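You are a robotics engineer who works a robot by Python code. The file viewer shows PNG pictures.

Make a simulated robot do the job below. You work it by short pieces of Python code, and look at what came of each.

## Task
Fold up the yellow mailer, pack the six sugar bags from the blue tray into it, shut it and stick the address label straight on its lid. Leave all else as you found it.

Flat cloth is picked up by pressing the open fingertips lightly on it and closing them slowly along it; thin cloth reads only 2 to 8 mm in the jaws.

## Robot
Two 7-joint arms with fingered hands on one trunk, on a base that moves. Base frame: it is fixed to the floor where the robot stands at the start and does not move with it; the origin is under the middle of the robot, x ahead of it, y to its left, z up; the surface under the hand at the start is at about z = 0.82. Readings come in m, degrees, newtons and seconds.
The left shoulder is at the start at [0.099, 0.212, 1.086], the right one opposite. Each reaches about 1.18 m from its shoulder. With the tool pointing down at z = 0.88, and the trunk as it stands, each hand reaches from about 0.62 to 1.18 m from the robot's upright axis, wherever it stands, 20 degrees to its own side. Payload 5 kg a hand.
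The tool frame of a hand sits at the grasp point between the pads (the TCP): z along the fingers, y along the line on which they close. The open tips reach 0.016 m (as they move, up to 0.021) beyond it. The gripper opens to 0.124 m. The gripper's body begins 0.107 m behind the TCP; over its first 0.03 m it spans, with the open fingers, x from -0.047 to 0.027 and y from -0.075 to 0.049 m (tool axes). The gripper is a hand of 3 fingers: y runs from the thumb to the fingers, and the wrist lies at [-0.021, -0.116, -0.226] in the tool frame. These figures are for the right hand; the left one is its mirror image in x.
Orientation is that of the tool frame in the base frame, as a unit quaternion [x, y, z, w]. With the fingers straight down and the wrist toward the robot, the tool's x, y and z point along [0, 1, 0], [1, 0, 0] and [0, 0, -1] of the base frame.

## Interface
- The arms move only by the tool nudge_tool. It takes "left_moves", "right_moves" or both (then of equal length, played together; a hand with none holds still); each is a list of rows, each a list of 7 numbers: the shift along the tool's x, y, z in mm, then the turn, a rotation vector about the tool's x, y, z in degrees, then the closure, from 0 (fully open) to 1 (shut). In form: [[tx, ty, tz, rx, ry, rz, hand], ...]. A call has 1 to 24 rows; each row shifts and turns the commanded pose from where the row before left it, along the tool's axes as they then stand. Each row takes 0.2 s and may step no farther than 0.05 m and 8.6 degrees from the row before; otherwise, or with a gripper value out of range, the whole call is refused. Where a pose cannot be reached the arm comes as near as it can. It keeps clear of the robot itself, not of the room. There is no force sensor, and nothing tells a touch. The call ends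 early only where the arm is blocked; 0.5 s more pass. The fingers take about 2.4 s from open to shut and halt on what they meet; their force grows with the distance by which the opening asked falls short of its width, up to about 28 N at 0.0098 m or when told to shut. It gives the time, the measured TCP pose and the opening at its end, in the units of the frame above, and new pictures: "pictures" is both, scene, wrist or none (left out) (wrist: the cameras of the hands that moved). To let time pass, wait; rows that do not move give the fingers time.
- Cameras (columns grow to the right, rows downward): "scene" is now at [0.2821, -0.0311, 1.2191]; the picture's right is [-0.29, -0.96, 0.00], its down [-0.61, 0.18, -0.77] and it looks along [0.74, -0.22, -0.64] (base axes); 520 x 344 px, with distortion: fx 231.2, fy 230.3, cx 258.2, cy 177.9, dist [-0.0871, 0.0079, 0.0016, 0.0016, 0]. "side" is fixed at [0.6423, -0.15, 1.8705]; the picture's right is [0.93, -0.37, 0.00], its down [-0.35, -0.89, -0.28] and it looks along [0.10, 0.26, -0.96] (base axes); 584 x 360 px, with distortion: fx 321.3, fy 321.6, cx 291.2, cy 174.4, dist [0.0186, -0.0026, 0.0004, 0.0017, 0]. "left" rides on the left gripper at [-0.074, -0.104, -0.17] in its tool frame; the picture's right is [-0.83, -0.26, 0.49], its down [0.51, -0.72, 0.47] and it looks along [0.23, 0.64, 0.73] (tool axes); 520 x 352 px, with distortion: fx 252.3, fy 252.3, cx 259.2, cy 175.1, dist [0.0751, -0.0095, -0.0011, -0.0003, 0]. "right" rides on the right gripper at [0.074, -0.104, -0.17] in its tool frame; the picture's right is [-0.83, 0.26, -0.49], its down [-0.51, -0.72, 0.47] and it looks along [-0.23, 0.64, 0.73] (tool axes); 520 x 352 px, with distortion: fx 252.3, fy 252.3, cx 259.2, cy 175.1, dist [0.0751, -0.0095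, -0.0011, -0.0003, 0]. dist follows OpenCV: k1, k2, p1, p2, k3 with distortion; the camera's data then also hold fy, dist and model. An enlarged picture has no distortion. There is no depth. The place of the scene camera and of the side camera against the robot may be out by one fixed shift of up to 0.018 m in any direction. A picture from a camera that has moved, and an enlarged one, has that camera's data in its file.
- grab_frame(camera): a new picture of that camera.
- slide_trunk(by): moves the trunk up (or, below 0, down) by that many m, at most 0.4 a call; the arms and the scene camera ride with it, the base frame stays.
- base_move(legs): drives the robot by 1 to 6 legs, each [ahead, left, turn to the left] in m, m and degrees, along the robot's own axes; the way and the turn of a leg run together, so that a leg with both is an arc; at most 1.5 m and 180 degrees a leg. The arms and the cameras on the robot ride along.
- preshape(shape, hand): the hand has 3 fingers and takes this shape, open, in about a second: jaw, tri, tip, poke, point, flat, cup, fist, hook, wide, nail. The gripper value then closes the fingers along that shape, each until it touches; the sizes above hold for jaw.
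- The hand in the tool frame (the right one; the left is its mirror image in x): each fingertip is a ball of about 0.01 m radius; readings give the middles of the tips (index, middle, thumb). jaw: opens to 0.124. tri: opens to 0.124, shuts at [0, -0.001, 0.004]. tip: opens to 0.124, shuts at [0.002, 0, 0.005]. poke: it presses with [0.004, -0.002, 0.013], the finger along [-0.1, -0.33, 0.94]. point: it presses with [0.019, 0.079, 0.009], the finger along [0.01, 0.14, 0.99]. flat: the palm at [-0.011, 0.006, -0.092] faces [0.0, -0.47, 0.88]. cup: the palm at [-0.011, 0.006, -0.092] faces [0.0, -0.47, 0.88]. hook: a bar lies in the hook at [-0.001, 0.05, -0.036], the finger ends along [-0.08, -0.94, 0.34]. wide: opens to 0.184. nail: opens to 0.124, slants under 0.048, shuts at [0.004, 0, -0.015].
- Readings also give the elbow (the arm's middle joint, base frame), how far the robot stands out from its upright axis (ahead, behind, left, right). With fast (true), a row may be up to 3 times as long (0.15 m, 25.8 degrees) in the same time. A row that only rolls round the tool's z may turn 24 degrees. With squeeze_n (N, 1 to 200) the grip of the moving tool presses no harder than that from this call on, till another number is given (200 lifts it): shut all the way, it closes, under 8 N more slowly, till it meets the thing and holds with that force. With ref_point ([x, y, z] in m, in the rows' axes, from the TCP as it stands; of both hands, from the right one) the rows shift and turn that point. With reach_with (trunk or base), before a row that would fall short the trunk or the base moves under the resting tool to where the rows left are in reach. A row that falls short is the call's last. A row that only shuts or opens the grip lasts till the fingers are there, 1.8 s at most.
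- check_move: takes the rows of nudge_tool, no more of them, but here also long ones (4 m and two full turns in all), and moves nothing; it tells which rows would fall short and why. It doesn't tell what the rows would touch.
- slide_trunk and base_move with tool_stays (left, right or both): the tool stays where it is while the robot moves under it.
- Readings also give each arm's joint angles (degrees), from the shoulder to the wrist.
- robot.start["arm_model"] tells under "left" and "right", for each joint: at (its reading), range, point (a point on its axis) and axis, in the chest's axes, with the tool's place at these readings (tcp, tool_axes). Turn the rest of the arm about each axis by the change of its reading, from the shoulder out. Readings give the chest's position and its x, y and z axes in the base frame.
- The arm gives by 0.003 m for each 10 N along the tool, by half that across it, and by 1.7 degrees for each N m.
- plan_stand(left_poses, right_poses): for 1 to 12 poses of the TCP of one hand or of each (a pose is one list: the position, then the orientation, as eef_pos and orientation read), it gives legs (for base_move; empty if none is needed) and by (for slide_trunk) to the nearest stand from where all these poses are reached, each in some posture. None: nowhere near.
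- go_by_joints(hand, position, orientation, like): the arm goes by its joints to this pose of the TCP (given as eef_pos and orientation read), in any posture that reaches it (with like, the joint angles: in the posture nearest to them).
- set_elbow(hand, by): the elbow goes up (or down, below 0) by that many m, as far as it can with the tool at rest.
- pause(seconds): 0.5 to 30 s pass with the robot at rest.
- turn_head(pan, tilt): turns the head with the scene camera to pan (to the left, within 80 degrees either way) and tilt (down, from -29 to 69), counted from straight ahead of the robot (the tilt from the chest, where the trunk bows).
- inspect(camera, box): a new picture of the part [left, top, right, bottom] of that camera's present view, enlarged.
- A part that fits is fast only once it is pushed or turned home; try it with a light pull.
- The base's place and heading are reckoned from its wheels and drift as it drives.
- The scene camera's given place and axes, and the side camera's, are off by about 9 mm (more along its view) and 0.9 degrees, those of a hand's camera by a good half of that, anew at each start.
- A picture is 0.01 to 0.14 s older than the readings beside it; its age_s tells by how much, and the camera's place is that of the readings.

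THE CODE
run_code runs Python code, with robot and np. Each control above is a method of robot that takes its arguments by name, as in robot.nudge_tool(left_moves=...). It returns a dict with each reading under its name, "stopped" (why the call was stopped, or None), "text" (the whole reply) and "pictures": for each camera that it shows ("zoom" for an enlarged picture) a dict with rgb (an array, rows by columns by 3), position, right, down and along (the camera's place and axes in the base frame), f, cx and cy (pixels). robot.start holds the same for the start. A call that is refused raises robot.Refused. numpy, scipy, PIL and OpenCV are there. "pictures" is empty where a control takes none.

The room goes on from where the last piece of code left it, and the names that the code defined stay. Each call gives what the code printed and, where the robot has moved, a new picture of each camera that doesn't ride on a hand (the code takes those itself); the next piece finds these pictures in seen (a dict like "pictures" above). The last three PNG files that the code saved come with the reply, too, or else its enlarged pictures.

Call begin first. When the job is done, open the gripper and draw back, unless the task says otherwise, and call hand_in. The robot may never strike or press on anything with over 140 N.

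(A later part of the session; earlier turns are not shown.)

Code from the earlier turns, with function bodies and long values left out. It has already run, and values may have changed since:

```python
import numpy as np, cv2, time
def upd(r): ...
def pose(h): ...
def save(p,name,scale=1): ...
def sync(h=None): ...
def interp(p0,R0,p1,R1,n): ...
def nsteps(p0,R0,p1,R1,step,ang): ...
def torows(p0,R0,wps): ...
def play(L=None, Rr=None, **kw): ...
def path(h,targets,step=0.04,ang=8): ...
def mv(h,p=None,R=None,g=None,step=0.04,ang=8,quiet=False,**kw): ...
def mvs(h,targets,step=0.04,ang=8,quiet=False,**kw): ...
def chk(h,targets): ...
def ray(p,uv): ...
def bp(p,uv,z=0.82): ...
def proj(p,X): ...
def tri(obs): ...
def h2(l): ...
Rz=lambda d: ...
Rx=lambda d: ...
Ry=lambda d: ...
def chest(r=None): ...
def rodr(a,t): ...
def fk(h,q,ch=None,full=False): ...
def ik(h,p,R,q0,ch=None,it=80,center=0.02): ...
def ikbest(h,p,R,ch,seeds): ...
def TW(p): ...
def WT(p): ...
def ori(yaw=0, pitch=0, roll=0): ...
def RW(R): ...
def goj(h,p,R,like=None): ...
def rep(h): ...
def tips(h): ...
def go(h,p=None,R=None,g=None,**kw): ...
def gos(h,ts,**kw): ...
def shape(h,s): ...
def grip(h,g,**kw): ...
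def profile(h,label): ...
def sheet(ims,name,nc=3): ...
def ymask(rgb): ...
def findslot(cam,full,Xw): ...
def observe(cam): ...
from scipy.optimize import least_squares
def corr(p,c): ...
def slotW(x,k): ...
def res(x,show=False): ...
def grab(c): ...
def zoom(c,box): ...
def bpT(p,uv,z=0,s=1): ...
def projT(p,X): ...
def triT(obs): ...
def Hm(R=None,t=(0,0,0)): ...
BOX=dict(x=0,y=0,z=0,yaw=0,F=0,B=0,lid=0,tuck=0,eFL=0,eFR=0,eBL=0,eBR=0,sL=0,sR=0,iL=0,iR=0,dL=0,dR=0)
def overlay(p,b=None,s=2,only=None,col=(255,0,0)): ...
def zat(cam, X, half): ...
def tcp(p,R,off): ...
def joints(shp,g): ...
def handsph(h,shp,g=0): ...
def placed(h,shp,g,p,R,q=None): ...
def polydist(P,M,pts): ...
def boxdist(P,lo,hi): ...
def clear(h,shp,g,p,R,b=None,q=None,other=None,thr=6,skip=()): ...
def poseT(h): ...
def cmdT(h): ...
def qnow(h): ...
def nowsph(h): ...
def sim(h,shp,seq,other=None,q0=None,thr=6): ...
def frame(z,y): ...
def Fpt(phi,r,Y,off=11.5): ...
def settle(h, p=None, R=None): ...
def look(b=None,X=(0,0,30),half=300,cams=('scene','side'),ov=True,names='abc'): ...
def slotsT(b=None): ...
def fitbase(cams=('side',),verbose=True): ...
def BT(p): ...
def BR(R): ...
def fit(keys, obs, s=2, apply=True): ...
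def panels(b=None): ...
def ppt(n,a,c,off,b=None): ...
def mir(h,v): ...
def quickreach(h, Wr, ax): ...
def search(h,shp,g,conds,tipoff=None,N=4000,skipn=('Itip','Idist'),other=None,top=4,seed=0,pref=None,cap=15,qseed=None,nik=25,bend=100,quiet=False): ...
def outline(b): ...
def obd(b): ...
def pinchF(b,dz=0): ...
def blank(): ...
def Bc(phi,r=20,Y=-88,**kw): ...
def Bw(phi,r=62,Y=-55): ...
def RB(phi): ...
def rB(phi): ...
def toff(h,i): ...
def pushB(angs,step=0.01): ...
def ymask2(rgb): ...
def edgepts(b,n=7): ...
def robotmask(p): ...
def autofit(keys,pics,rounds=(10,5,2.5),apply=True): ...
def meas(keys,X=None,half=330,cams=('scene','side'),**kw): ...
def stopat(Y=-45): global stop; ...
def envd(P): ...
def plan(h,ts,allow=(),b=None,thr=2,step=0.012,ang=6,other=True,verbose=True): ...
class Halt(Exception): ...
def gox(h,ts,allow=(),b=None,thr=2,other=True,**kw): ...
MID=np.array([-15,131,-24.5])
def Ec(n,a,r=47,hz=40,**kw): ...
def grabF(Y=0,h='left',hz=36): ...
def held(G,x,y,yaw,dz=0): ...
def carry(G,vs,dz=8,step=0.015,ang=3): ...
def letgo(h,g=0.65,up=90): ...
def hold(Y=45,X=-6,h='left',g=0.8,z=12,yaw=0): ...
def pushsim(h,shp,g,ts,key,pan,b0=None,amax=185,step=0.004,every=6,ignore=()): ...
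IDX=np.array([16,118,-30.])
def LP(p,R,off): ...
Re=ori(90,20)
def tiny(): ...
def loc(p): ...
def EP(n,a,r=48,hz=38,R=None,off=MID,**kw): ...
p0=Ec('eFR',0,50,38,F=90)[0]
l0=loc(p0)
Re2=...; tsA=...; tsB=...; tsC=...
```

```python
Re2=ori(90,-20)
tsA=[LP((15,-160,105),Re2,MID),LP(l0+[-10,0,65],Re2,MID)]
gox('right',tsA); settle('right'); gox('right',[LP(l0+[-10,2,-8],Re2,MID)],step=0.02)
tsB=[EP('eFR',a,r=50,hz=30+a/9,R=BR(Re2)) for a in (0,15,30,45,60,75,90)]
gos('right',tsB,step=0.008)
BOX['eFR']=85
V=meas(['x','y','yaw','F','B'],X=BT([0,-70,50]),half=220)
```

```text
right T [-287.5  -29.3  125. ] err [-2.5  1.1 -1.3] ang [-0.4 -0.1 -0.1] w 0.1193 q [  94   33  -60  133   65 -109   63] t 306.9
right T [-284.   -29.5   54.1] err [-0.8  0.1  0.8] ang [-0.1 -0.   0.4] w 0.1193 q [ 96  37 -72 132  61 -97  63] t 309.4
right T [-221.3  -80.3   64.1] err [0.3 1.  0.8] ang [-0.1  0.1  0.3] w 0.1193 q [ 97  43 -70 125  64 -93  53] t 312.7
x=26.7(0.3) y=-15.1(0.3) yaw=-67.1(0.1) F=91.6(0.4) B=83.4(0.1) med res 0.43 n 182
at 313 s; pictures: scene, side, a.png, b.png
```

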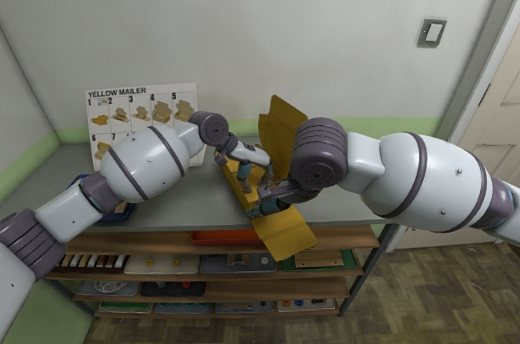

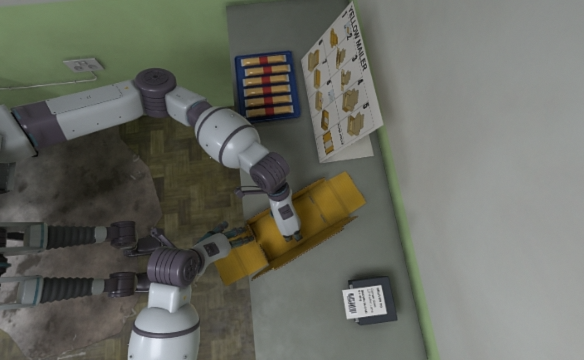

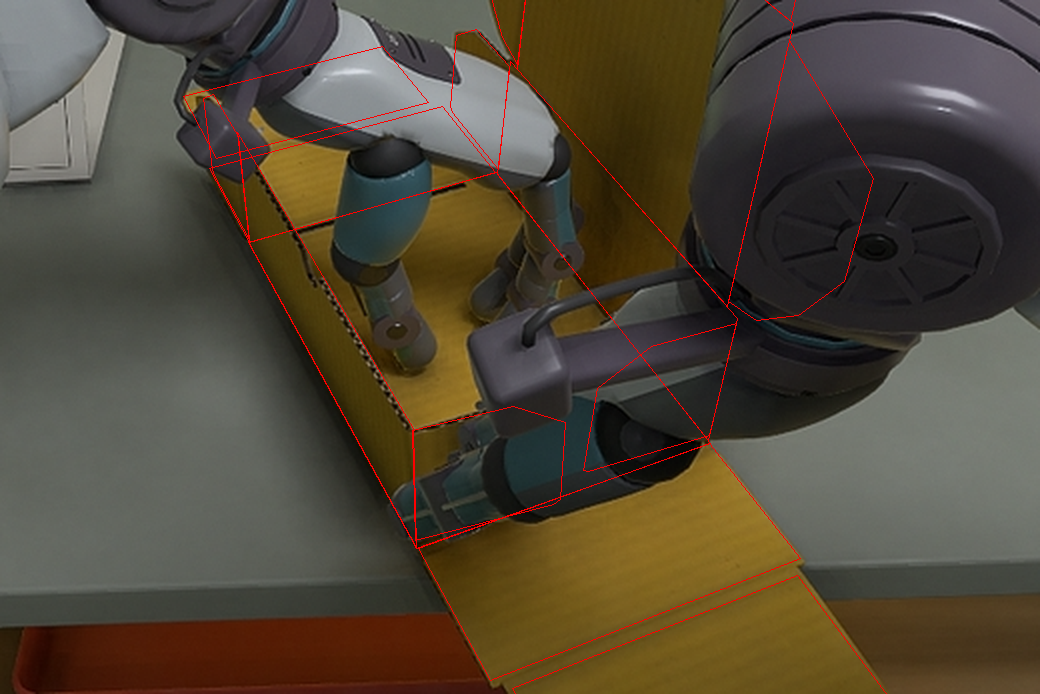

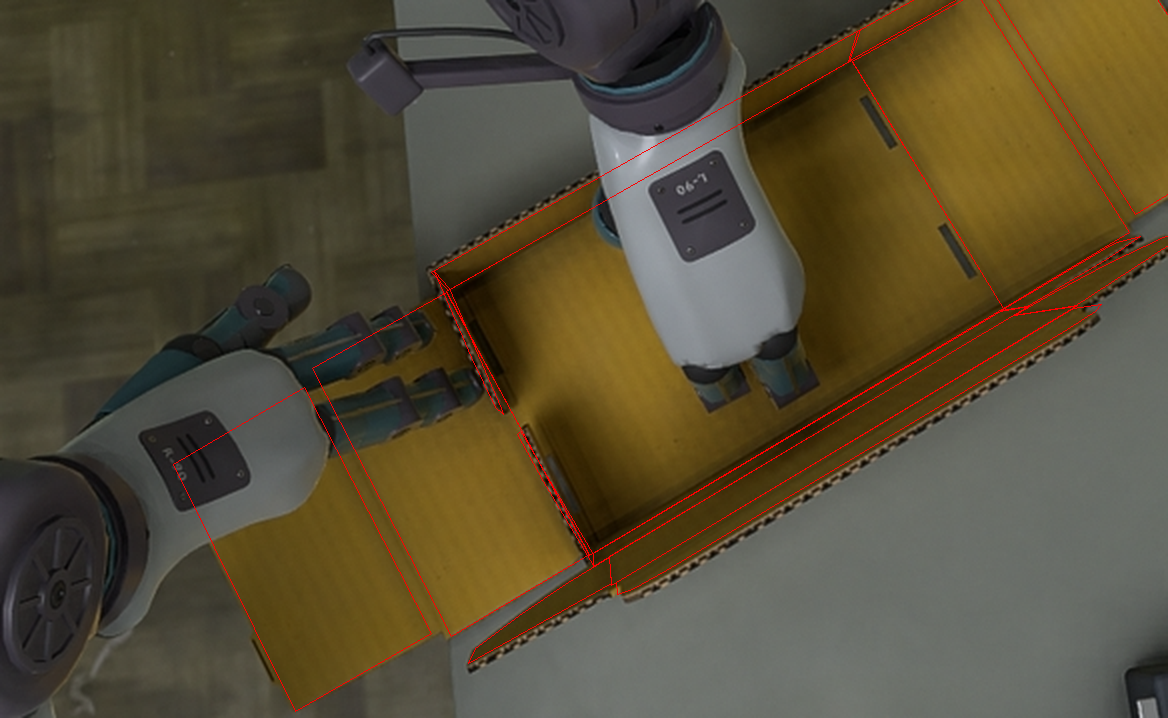

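```python
tsC=[LP(p,Re2,MID) for p in [(-16,-108,38),(-12,-92,38),(-9,-82,38),(-8,-74,38)]]
a=pushsim('right','flat',0,tsB[-1:]+tsC,'eFR',['eFR'],b0={'F':90})
gox('right',tsC,allow=('eFR',),step=0.008)
overlay(zat('side',BT([0,-100,40]),270),{'eFR':138}).save('c.png')
gos('right',tsC[::-1][1:]+[LP((-18,-135,38),Re2,MID),LP((-10,-160,70),Re2,MID)],step=0.01)
gox('right',[LP((120,-260,110),ori(110,5),MID)])
BOX['eFR']=88
V=meas(['x','y','yaw','F','B'],X=BT([0,-70,50]),half=220)
```

```text
eFR 105 Mtip -0 {}
   eFR 131 Itip 0 {}
   eFR 140 Itip -0 {}
   eFR 146 Itip -0 {}
right T [-172.1  -72.8   60.2] err [-0.6  1.2  0.4] ang [ 0.1 -0.2  0.1] w 0.0001 q [ 98  40 -70 118  64 -91  49] t 316.3
right T [-252.3 -104.8   93.8] err [-0.8  0.9  2. ] ang [-0.  -0.1  0.4] w 0.1191 q [ 98  47 -67 131  68 -94  54] t 319.4
right T [-267.5 -304.5   73.9] err [ 2.7 -1.  -0.3] ang [ 0.2 -0.   0.5] w 0.1191 q [ 81  90 -62 136  78 -40   6] t 321.0
x=26.0(0.3) y=-14.6(0.4) yaw=-67.0(0.1) F=-59.5(0.5) B=83.1(0.1) med res 1.16 n 290
at 321 s; pictures: scene, side, c.png, a.png, b.png
```

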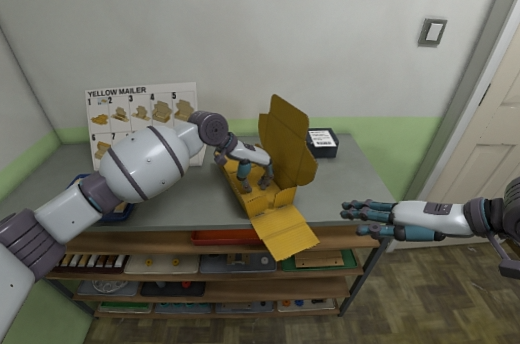

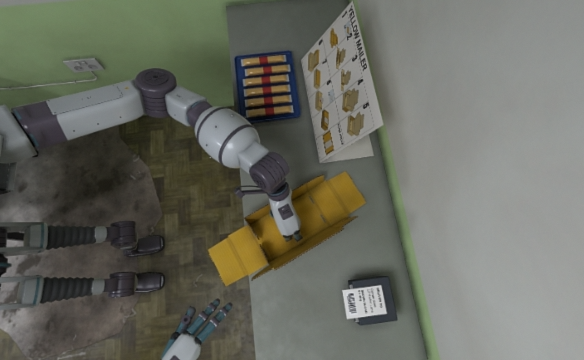

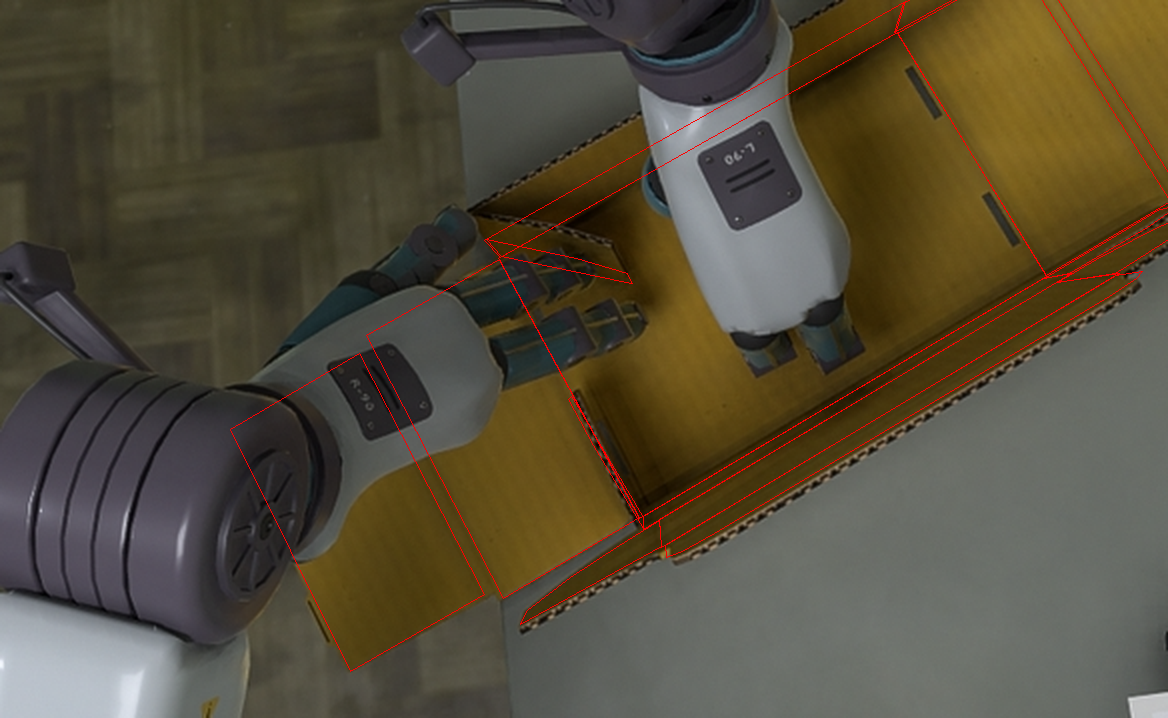

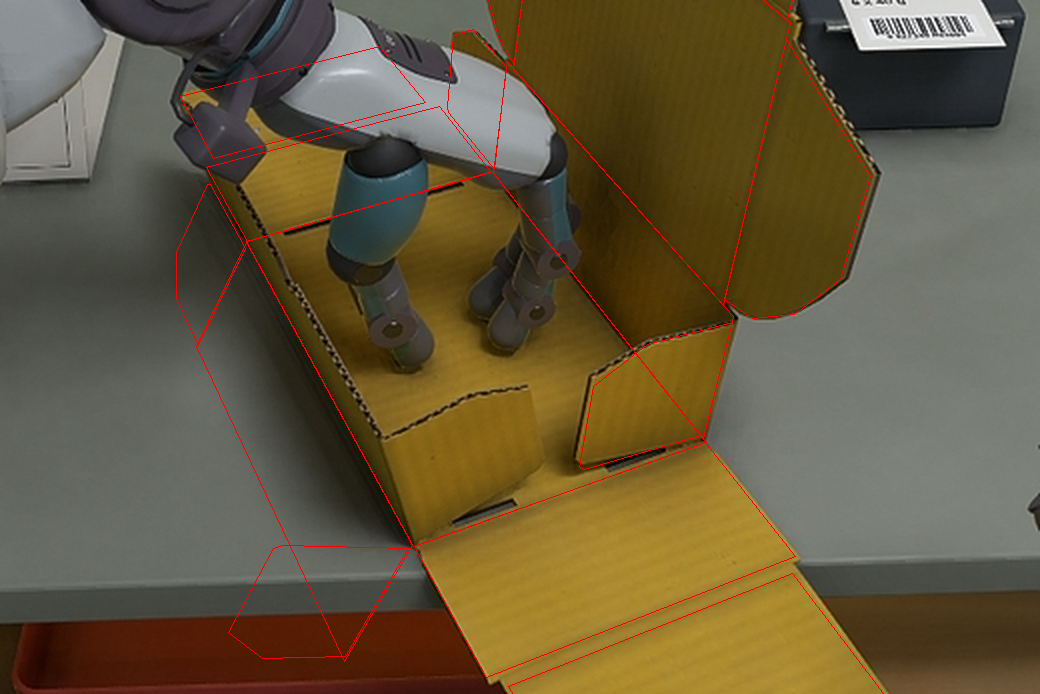

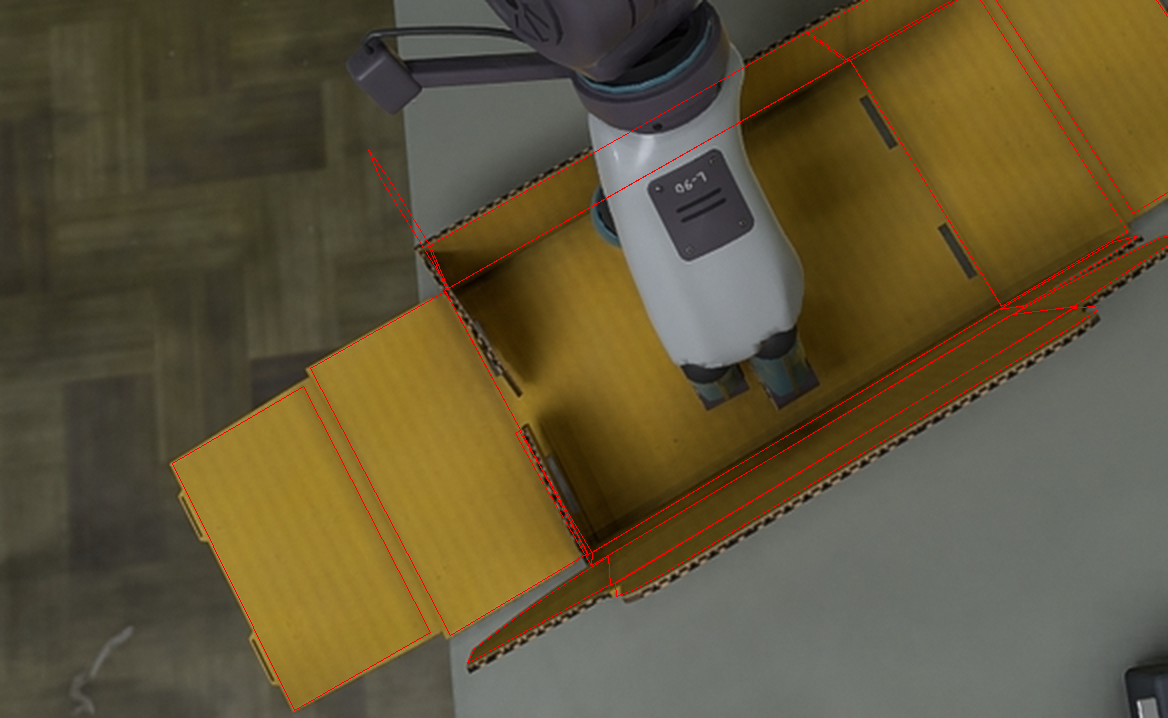

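```python
_af=autofit
def autofit(keys,pics,lim=14,**kw):
    global least_squares
    from scipy.optimize import least_squares as ls
    v0=np.array([BOX[k] for k in keys],float)
    least_squares=lambda r,v,**k: ls(r,np.clip(v,v0-lim+1e-3,v0+lim-1e-3),bounds=(v0-lim,v0+lim),**k)
    try: _af(keys,pics,**kw)
    finally: least_squares=ls
BOX.update(F=80,eFR=92); autofit(['x','y','yaw','F','B'],list(V.values()))
go('left',cmdT('left')[0]+[0,0,105],step=0.025,quiet=True)
def uprightF(Y=10,h='left',hz=45,tgt=92):
    R=BR(ori(0,0)); p0=ppt('F',hz,-Y,0); p1=ppt('F',hz,-Y,0,{'F':tgt}); grip(h,0.65)
    gox(h,[(p0+[0,0,70],R)]); settle(h); gox(h,[(p0,R)],step=0.02,thr=0)
    grip(h,1,squeeze_n=20); gos(h,[(p1,R)],step=0.003); BOX['F']=tgt
uprightF(Y=-25)
Re3=ori(100,15)
ts=[LP((125,-150,60),Re3,IDX),LP((105,-75,52),Re3,IDX)]
gox('right',ts); settle('right')
ts=[LP((90,-75,52),Re3,IDX),LP((80,-75,52),Re3,IDX)]
pushsim('right','flat',0,[LP((105,-75,52),Re3,IDX)]+ts,'B',['B','lid'])
V=meas(['x','y','yaw','F','B'],X=BT([0,-70,50]),half=220)
```

```text
x=26.3(0.3) y=-14.7(0.2) yaw=-67.1(0.1) F=82.8(0.4) B=83.2(0.1) med res 0.52 n 260
left T [-27.   46.4 114.5] err [-0.6  0.8 -1.6] ang [-0.2 -0.1 -0.2] w 0.0444 q [ 98  40 -60  98  84 -70 -16] t 324.3
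left T [-27.1  44.6  46.5] err [-0.8 -1.1  0.4] ang [-0.   0.1  0.2] w 0.0444 q [ 93  39 -62  97  81 -66 -18] t 326.6
left T [-24.3  35.7  46.1] err [-0.7 -3.4 -0.4] ang [-0.   0.1  0.2] w 0.0 q [ 94  38 -62  96  80 -66 -18] t 330.0
right T [ -83.1 -209.6   -9.3] err [-0.8  2.2 -1.8] ang [0.  0.5 0.2] w 0.1191 q [ 81  63 -65 118  47 -39  29] t 331.9
   B 83 Itip 2 {'dR': (4, 'Iprox')}
   B 92 Itip -0 {'eBR': (5, 'Iprox'), 'dR': (4, 'Iprox')}
x=26.7(0.4) y=-13.7(0.3) yaw=-66.1(0.1) F=91.8(0.4) B=83.6(0.1) med res 0.75 n 202
at 333 s; pictures: scene, side, a.png, b.png
```

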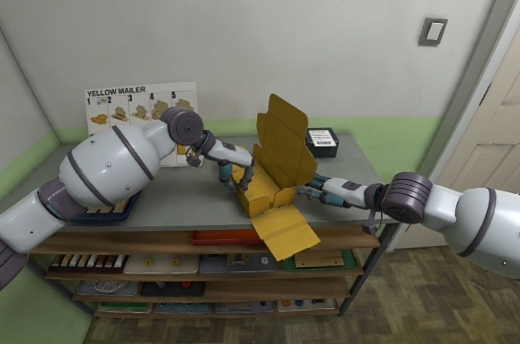

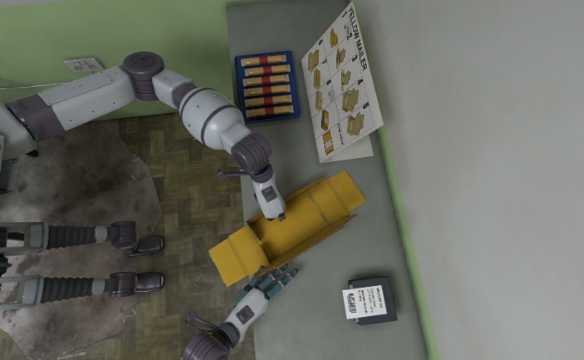

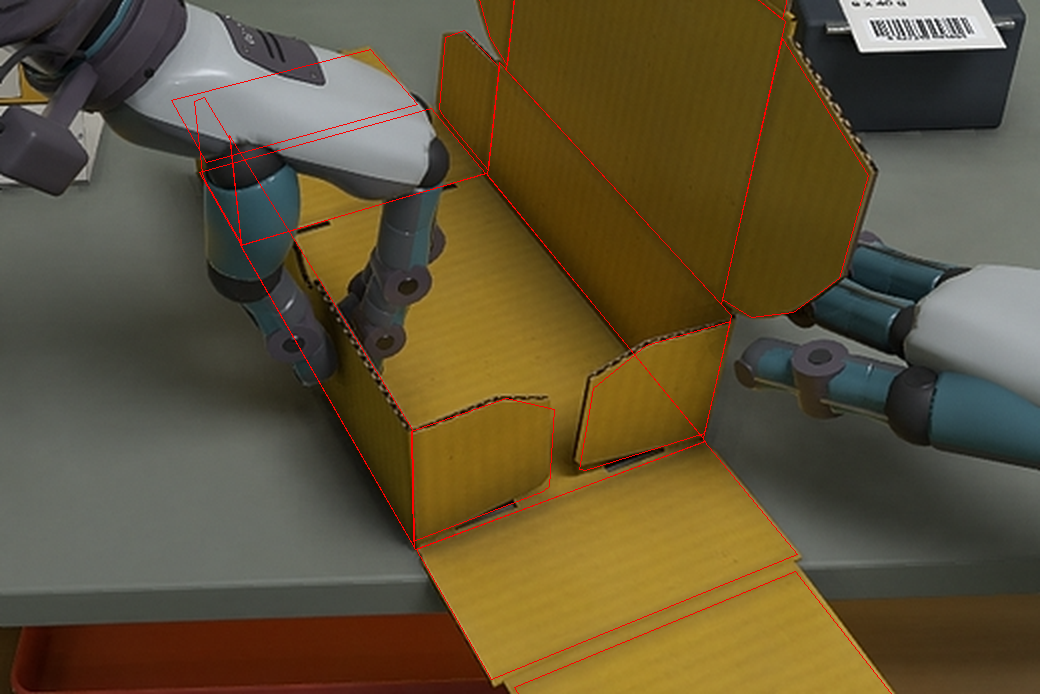

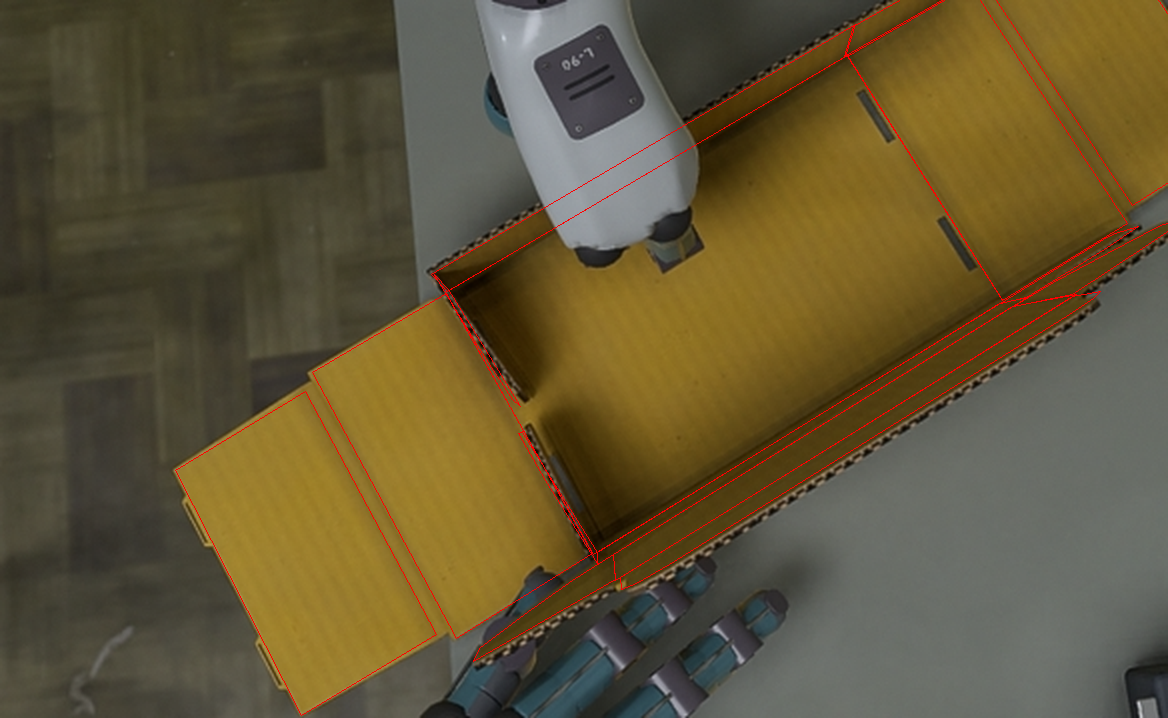

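```python
gox('right',[LP((90,-72,50),Re3,IDX),LP((76,-72,50),Re3,IDX)],allow=('B','dR','eBR','lid'),step=0.004)
BOX['B']=92; V=meas(['x','y','yaw','F','B'],X=BT([0,-70,70]),half=260)
gos('right',[LP((105,-75,52),Re3,IDX),LP((125,-160,55),Re3,IDX)],step=0.015)
grip('left',0.7)
BOX['B']=90; V=meas(['x','y','yaw','F','B'],X=BT([0,-70,50]),half=220)
```

```text
right T [ -87.2 -186.4   -7.4] err [ 0.5 -1.5  2.1] ang [ 0.1 -0.1 -0.3] w 0.0001 q [ 80  61 -65 119  44 -41  32] t 335.4
x=25.4(0.3) y=-12.1(0.2) yaw=-66.1(0.1) F=93.6(0.3) B=91.7(0.2) med res 1.11 n 277
right T [-147.8 -265.2   -2.7] err [ 1.6 -1.3  1.8] ang [ 0.1 -0.2 -0.3] w 0.1187 q [ 76  75 -65 125  47 -32  29] t 337.5
x=26.0(0.3) y=-11.5(0.2) yaw=-66.0(0.1) F=93.8(0.3) B=90.6(0.2) med res 0.84 n 285
at 339 s; pictures: scene, side, a.png, b.png
```

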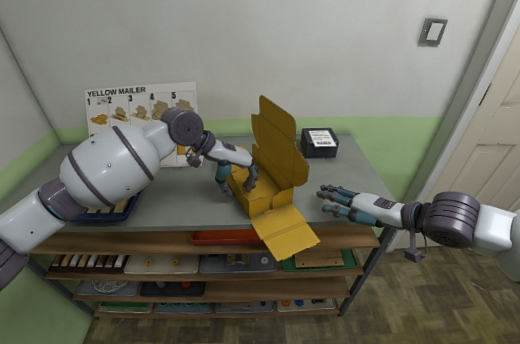

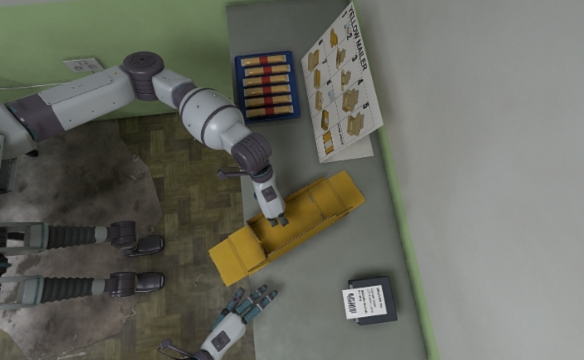

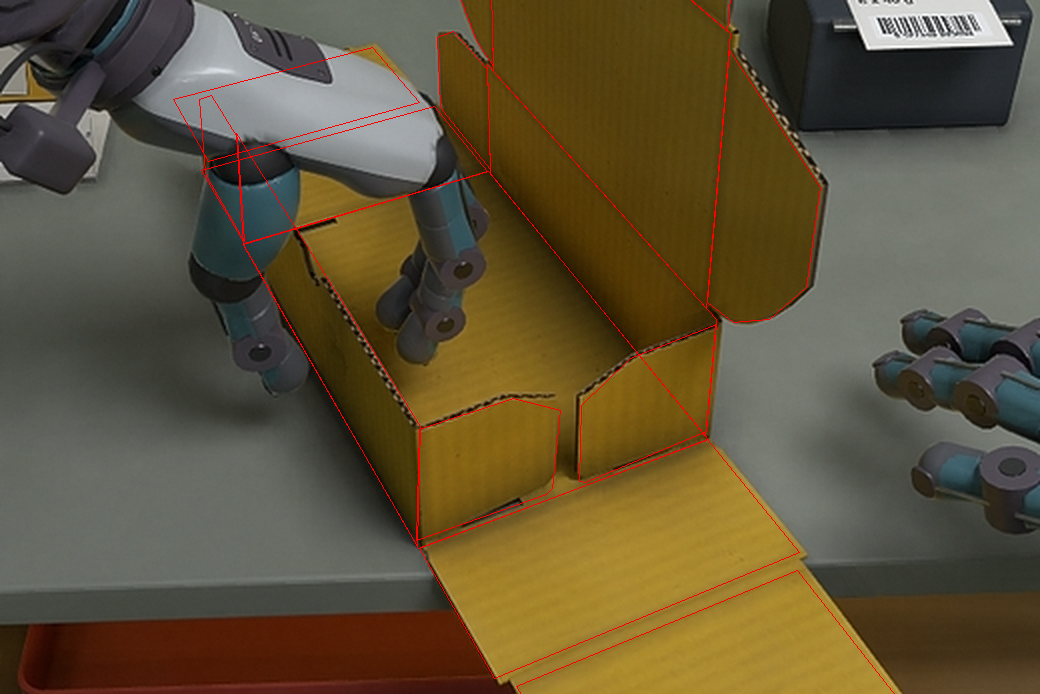

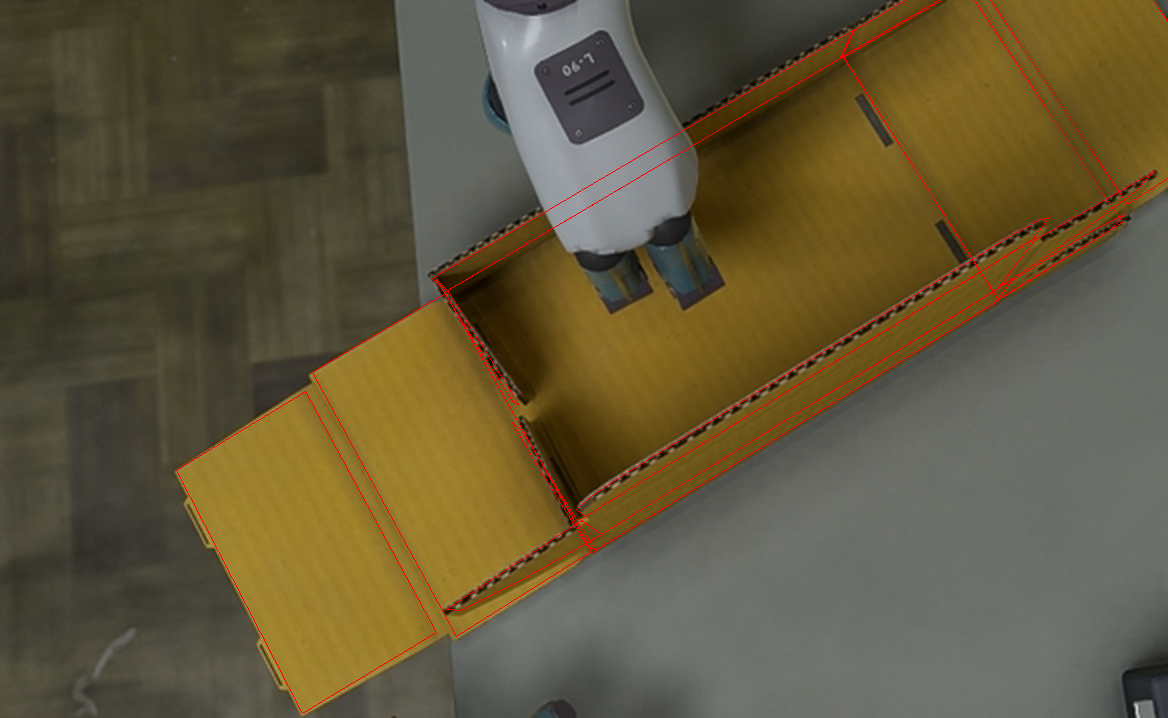

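```python
BOX.update(eFR=96,F=92)
go('left',cmdT('left')[0]+[0,0,60],step=0.03,quiet=True); grip('left',1,squeeze_n=8)
R=BR(ori(0,0)); IL=toff('left',0); print(IL)
gox('left',[(tcp(BT([-18,-75,100]),R,IL),R)]); settle('left')
gox('left',[(tcp(BT([-18,-80,36]),R,IL),R)],step=0.02)
gox('left',[(tcp(BT([-18,-105,36]),R,IL),R)],allow=('eFR','eBR'),step=0.005); print(loc(tips('left')[0]))
gos('left',[(tcp(BT([-18,-80,36]),R,IL),R),(tcp(BT([-14,-60,100]),R,IL),R)],step=0.02)
BOX['eFR']=88
grip('left',0.8,squeeze_n=200)
V=meas(['x','y','yaw','B'],X=BT([0,-70,50]),half=220)
hold(Y=25,X=-8,z=10.5)
V=meas(['x','y','yaw','B'],X=BT([0,-70,50]),half=220)
```

```text
[-7.4  5.9  6.2]
left T [-44.7 -18.1 107.3] err [ 0.8 -0.9  1.1] ang [-0.   0.1  0.1] w 0.0001 q [ 98  35 -62 100  78 -70  -8] t 343.2
left T [-51.3 -17.6  39.9] err [-1.3  1.6 -2.3] ang [-0.1 -0.1  0.1] w 0.0001 q [ 93  35 -64 100  74 -65  -9] t 345.4
left T [-73.5 -29.4  41.1] err [-0.6 -0.  -1.1] ang [ 0.1 -0.2  0.1] w 0.0001 q [ 93  36 -65 104  72 -65  -6] t 346.8
[ -19.7255 -105.843    35.5709]
left T [-30.  -14.3 104.6] err [ 0.2  0.4 -1.6] ang [-0.1 -0.1  0.1] w 0.0001 q [ 98  34 -62  98  79 -69 -10] t 348.3
x=26.5(0.3) y=-12.4(0.2) yaw=-66.1(0.1) B=90.9(0.2) med res 1.25 n 337
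left T [ 46.8   6.3 104.7] err [ 0.7  1.3 -0.8] ang [-0.1 -0.   0.1] w 0.023 q [100  30 -62  84  82 -70 -20] t 350.7
left T [44.   5.5 25.4] err [-2.1  0.5  0.9] ang [-0.1  0.2 -0.3] w 0.023 q [ 96  30 -64  82  81 -65 -23] t 353.0
left T [45.3  5.2 18.5] err [-0.7  0.2  8. ] ang [-0.1  0.1 -0.3] w 0.0249 q [ 96  30 -64  82  80 -65 -24] t 354.1
x=26.0(0.3) y=-12.4(0.2) yaw=-66.1(0.1) B=90.9(0.2) med res 1.51 n 316
at 354 s; pictures: scene, side, a.png, b.png
```

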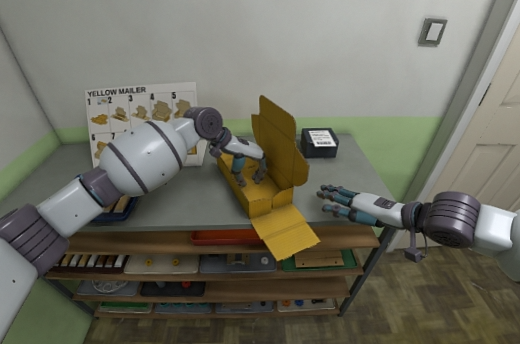

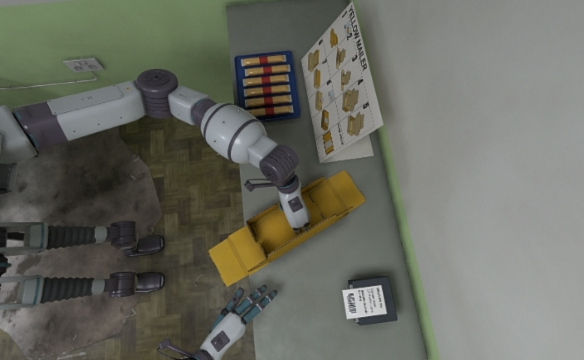

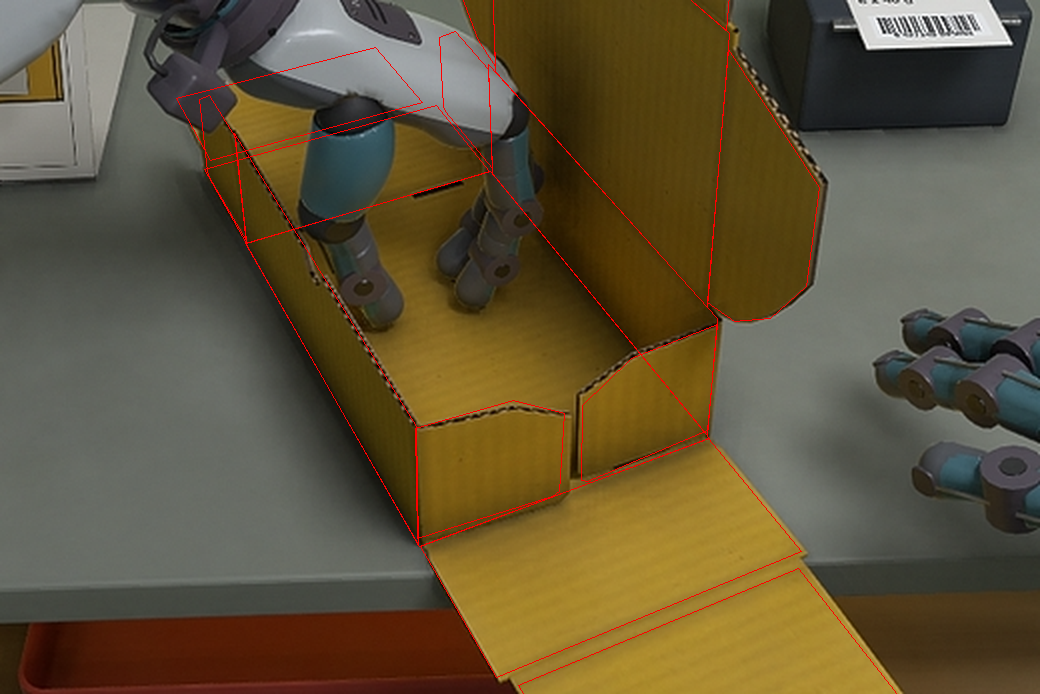

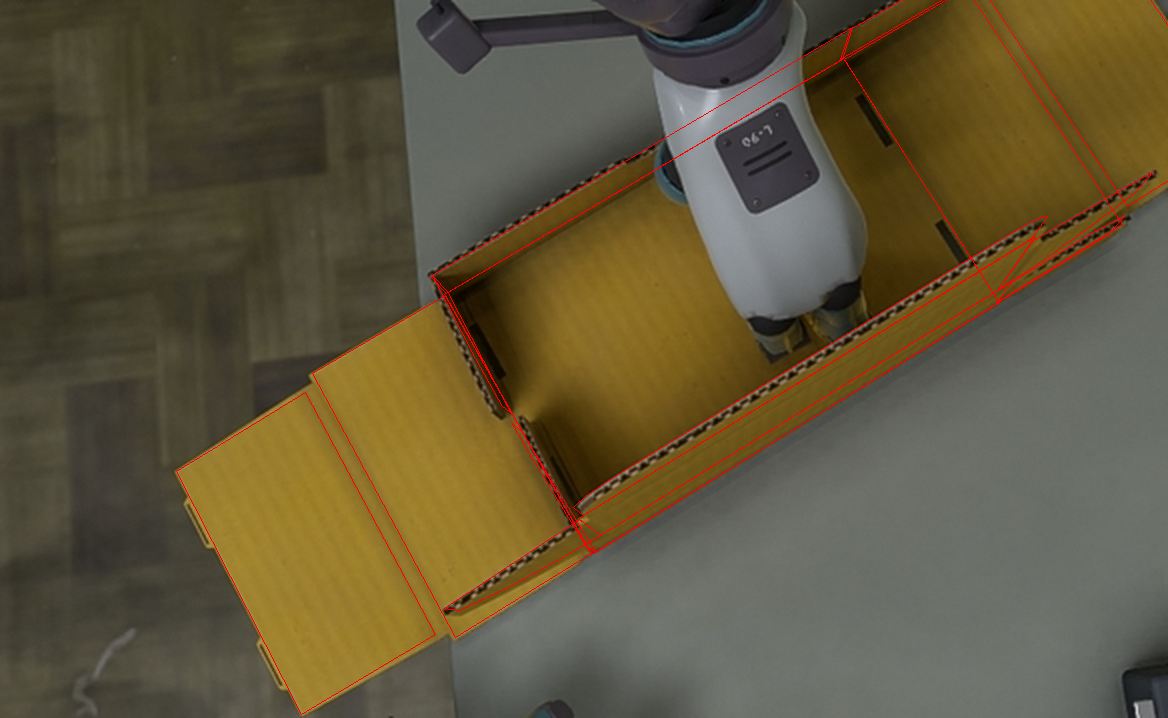

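```python
BOX['eFR']=84
def sidepath(sg=-1,h='right',X=14):
    # sg=-1: right side of the box; returns waypoints for the middle fingertip
    off=mir(h,MID); ya=-90*sg; out=[]
    for th,pi in [(0,48),(15,47),(30,45),(45,42),(60,38),(75,34),(90,30)]:
        a=np.radians(th); r=100+th/9
        out.append((('s',th),LP((X,sg*(113+r*np.cos(a)+11.5*np.sin(a)),1.5+r*np.sin(a)-11.5*np.cos(a)),ori(ya,pi),off)))
    for be,r,pi in [(20,38,26),(40,39,22),(60,41,17),(80,45,11),(95,49,6),(110,53,2)]:
        a=np.radians(be)
        out.append((('i',be),LP((X,sg*(110-r*np.sin(a)+11.5*np.cos(a)),73+r*np.cos(a)+11.5*np.sin(a)),ori(ya,pi),off)))
    return out
SP=sidepath()
pre=[LP((135,-230,40),ori(100,35),MID),LP((130,-235,-35),ori(95,46),MID),LP((14,-215,-35),ori(90,48),MID)]
plan('right',pre)
sim('right','flat',[(p,R,0,{'sR':k[1] if k[0]=='s' else 90,'iR':0 if k[0]=='s' else k[1]}) for k,(p,R) in SP],nowsph('left'))
plan('right',pre+[s[1] for s in SP],allow=('sR','iR')); tiny()
```

```text
right plan: n=26 ok | near table-Mtip 6@10
[-233. -126. -124.] {'sR': 0, 'iR': 0} IK ok 20 [ 15  41 -29 124 -58 -18  83] ['iR-Mprox -0']
[-236. -127.  -96.] {'sR': 15, 'iR': 0} IK ok 16 [ 17  44 -30 128 -49 -22  77] ['iR-Mtip 0']
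[-234. -126.  -67.] {'sR': 30, 'iR': 0} IK ok 12 [ 21  48 -33 132 -39 -28  71] ['iR-Mtip 0']
[-227. -123.  -38.] {'sR': 45, 'iR': 0} IK ok 9 [ 27  52 -37 135 -28 -35  66] ['iR-Mtip 0']
[-216. -119.  -12.] {'sR': 60, 'iR': 0} IK ok 6 [ 35  53 -40 138 -16 -42  60] ['iR-Mtip 0']
[-200. -112.   10.] {'sR': 75, 'iR': 0} IK ok 5 [ 43  53 -43 139  -5 -49  55] ['iR-Mtip -0']
[-181. -103.   25.] {'sR': 90, 'iR': 0} IK ok 6 [ 51  51 -45 138   5 -55  51] ['iR-Mtip -0']
[-171.  -99.   33.] {'sR': 90, 'iR': 20} IK ok 7 [ 56  50 -46 137  12 -60  48] ['iR-Mtip -4']
[-163.  -95.   38.] {'sR': 90, 'iR': 40} IK ok 8 [ 62  49 -48 136  18 -64  47] ['iR-Mtip -5']
[-156.  -92.   42.] {'sR': 90, 'iR': 60} IK ok 10 [ 68  49 -52 134  24 -68  47] ['iR-Mtip -5']
[-150.  -89.   43.] {'sR': 90, 'iR': 80} IK ok 13 [ 76  48 -57 131  32 -72  48] ['iR-Mtip -6']
[-146.  -88.   42.] {'sR': 90, 'iR': 95} IK ok 15 [ 84  48 -63 129  38 -74  49] ['iR-Mtip -5']
[-145.  -87.   37.] {'sR': 90, 'iR': 110} IK ok 18 [ 89  48 -68 126  42 -74  51] ['iR-Mtip -5']
right plan: n=54 ok | near table-Mtip 6@10, iR-Imid -12@30
at 354 s; pictures: scene, side, t.png
```

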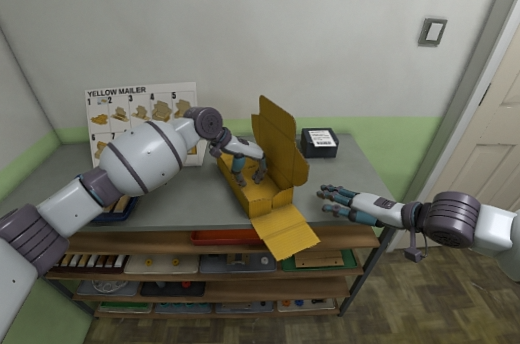

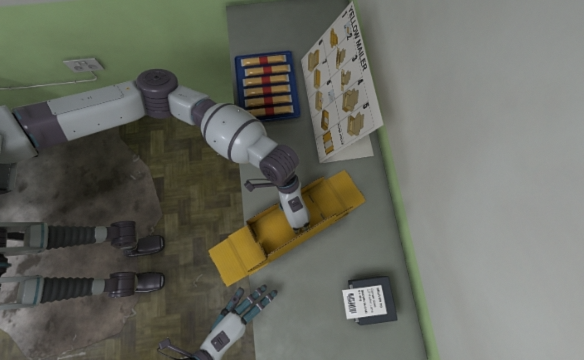

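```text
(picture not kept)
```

```python
gox('right',pre[:2]); settle('right'); gox('right',pre[2:],step=0.025)
gos('right',[s[1] for s in SP[:5]],step=0.01)
overlay(zat('scene',BT([0,-110,60]),200),{'sR':52,'iR':10}).save('c.png')
gos('right',[s[1] for s in SP[5:8]],step=0.008)
BOX.update(sR=88,iR=20)
V=look(X=BT([0,-100,60]),half=180)
```

```text
right T [-207.1 -249.6 -145.7] err [ 0.5 -0.8  0.6] ang [ 0.2 -0.5 -0.3] w 0.1187 q [ 19  59 -31 115 -98 -18 142] t 356.4
right T [-234.  -127.  -148.5] err [ 0.4 -0.3  0.2] ang [-0.1  0.2  0.2] w 0.1187 q [ 19  45 -37 121 -70 -23  99] t 359.9
right T [-215.6 -117.9  -11.8] err [0.6 0.7 0. ] ang [0.1 0.2 0.2] w 0.1187 q [ 43  58 -50 138 -20 -44  69] t 363.3
right T [-172.5  -98.9   33.8] err [-1.7 -0.4  0.6] ang [-0.1 -0.1  0. ] w 0.1187 q [ 63  54 -54 137  10 -58  55] t 365.8
at 366 s; pictures: scene, side, c.png, a.png, b.png
```

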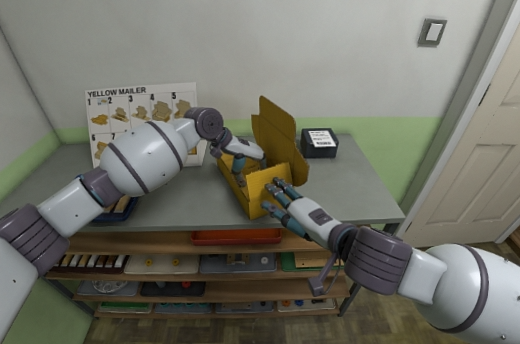

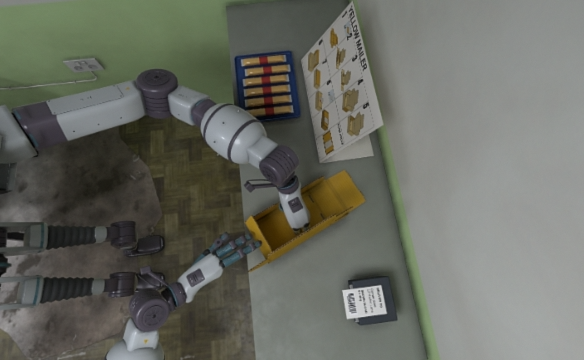

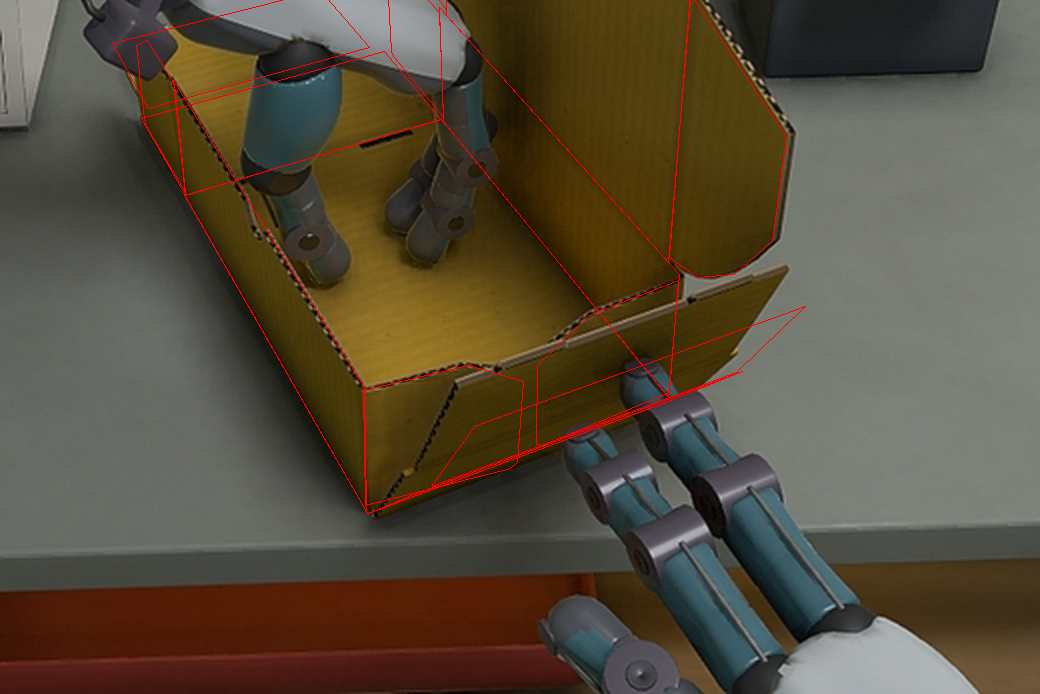

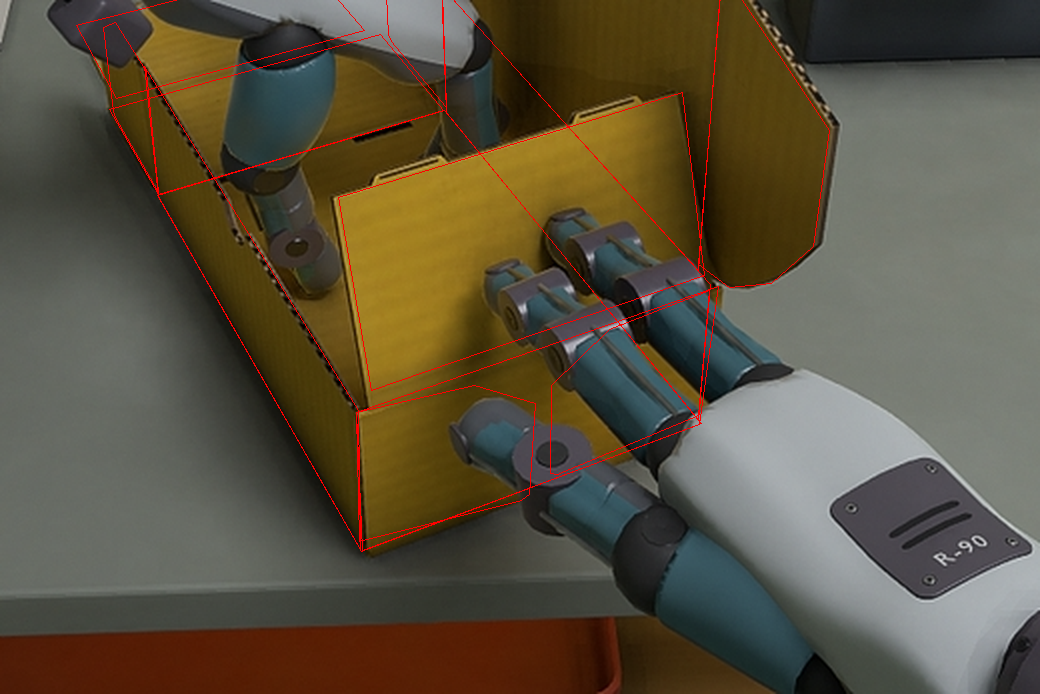

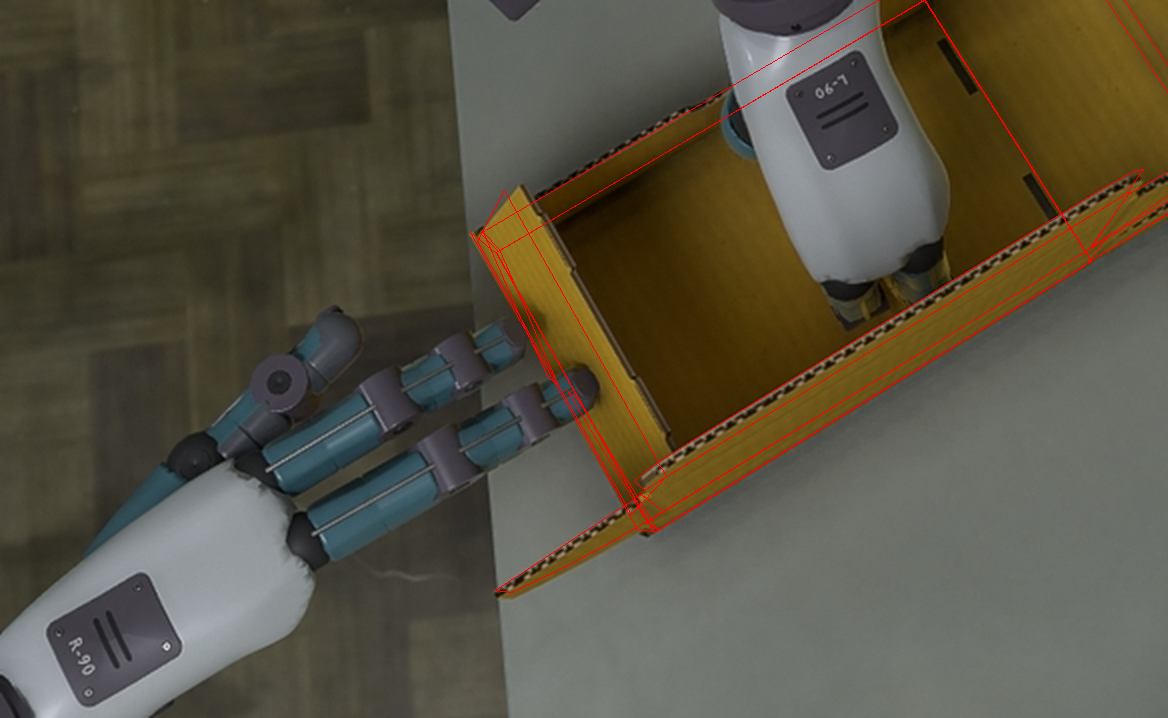

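```python
gos('right',[s[1] for s in SP[8:11]],step=0.007)
overlay(zat('scene',BT([0,-100,60]),180),{'sR':90,'iR':80}).save('c.png')
gos('right',[s[1] for s in SP[11:]],step=0.007); print(np.round([loc(t) for t in tips('right')],1))
BOX.update(sR=90,iR=105)
V=look(X=BT([0,-100,60]),half=180)
```

```text
right T [-150.5  -89.6   43.5] err [-0.9 -0.5  0.4] ang [-0.  -0.4  0.4] w 0.1187 q [ 76  49 -57 131  31 -72  48] t 367.4
right T [-142.4  -85.5   37.5] err [2.3 1.4 0.9] ang [-0.1 -0.1  0.3] w 0.1187 q [ 81  45 -58 126  40 -79  45] t 368.3
[[ -17.6  -67.1   72.6]
 [  13.3  -52.8   64.7]
 [ -53.1 -116.8   97.4]]
at 368 s; pictures: scene, side, c.png, a.png, b.png
```

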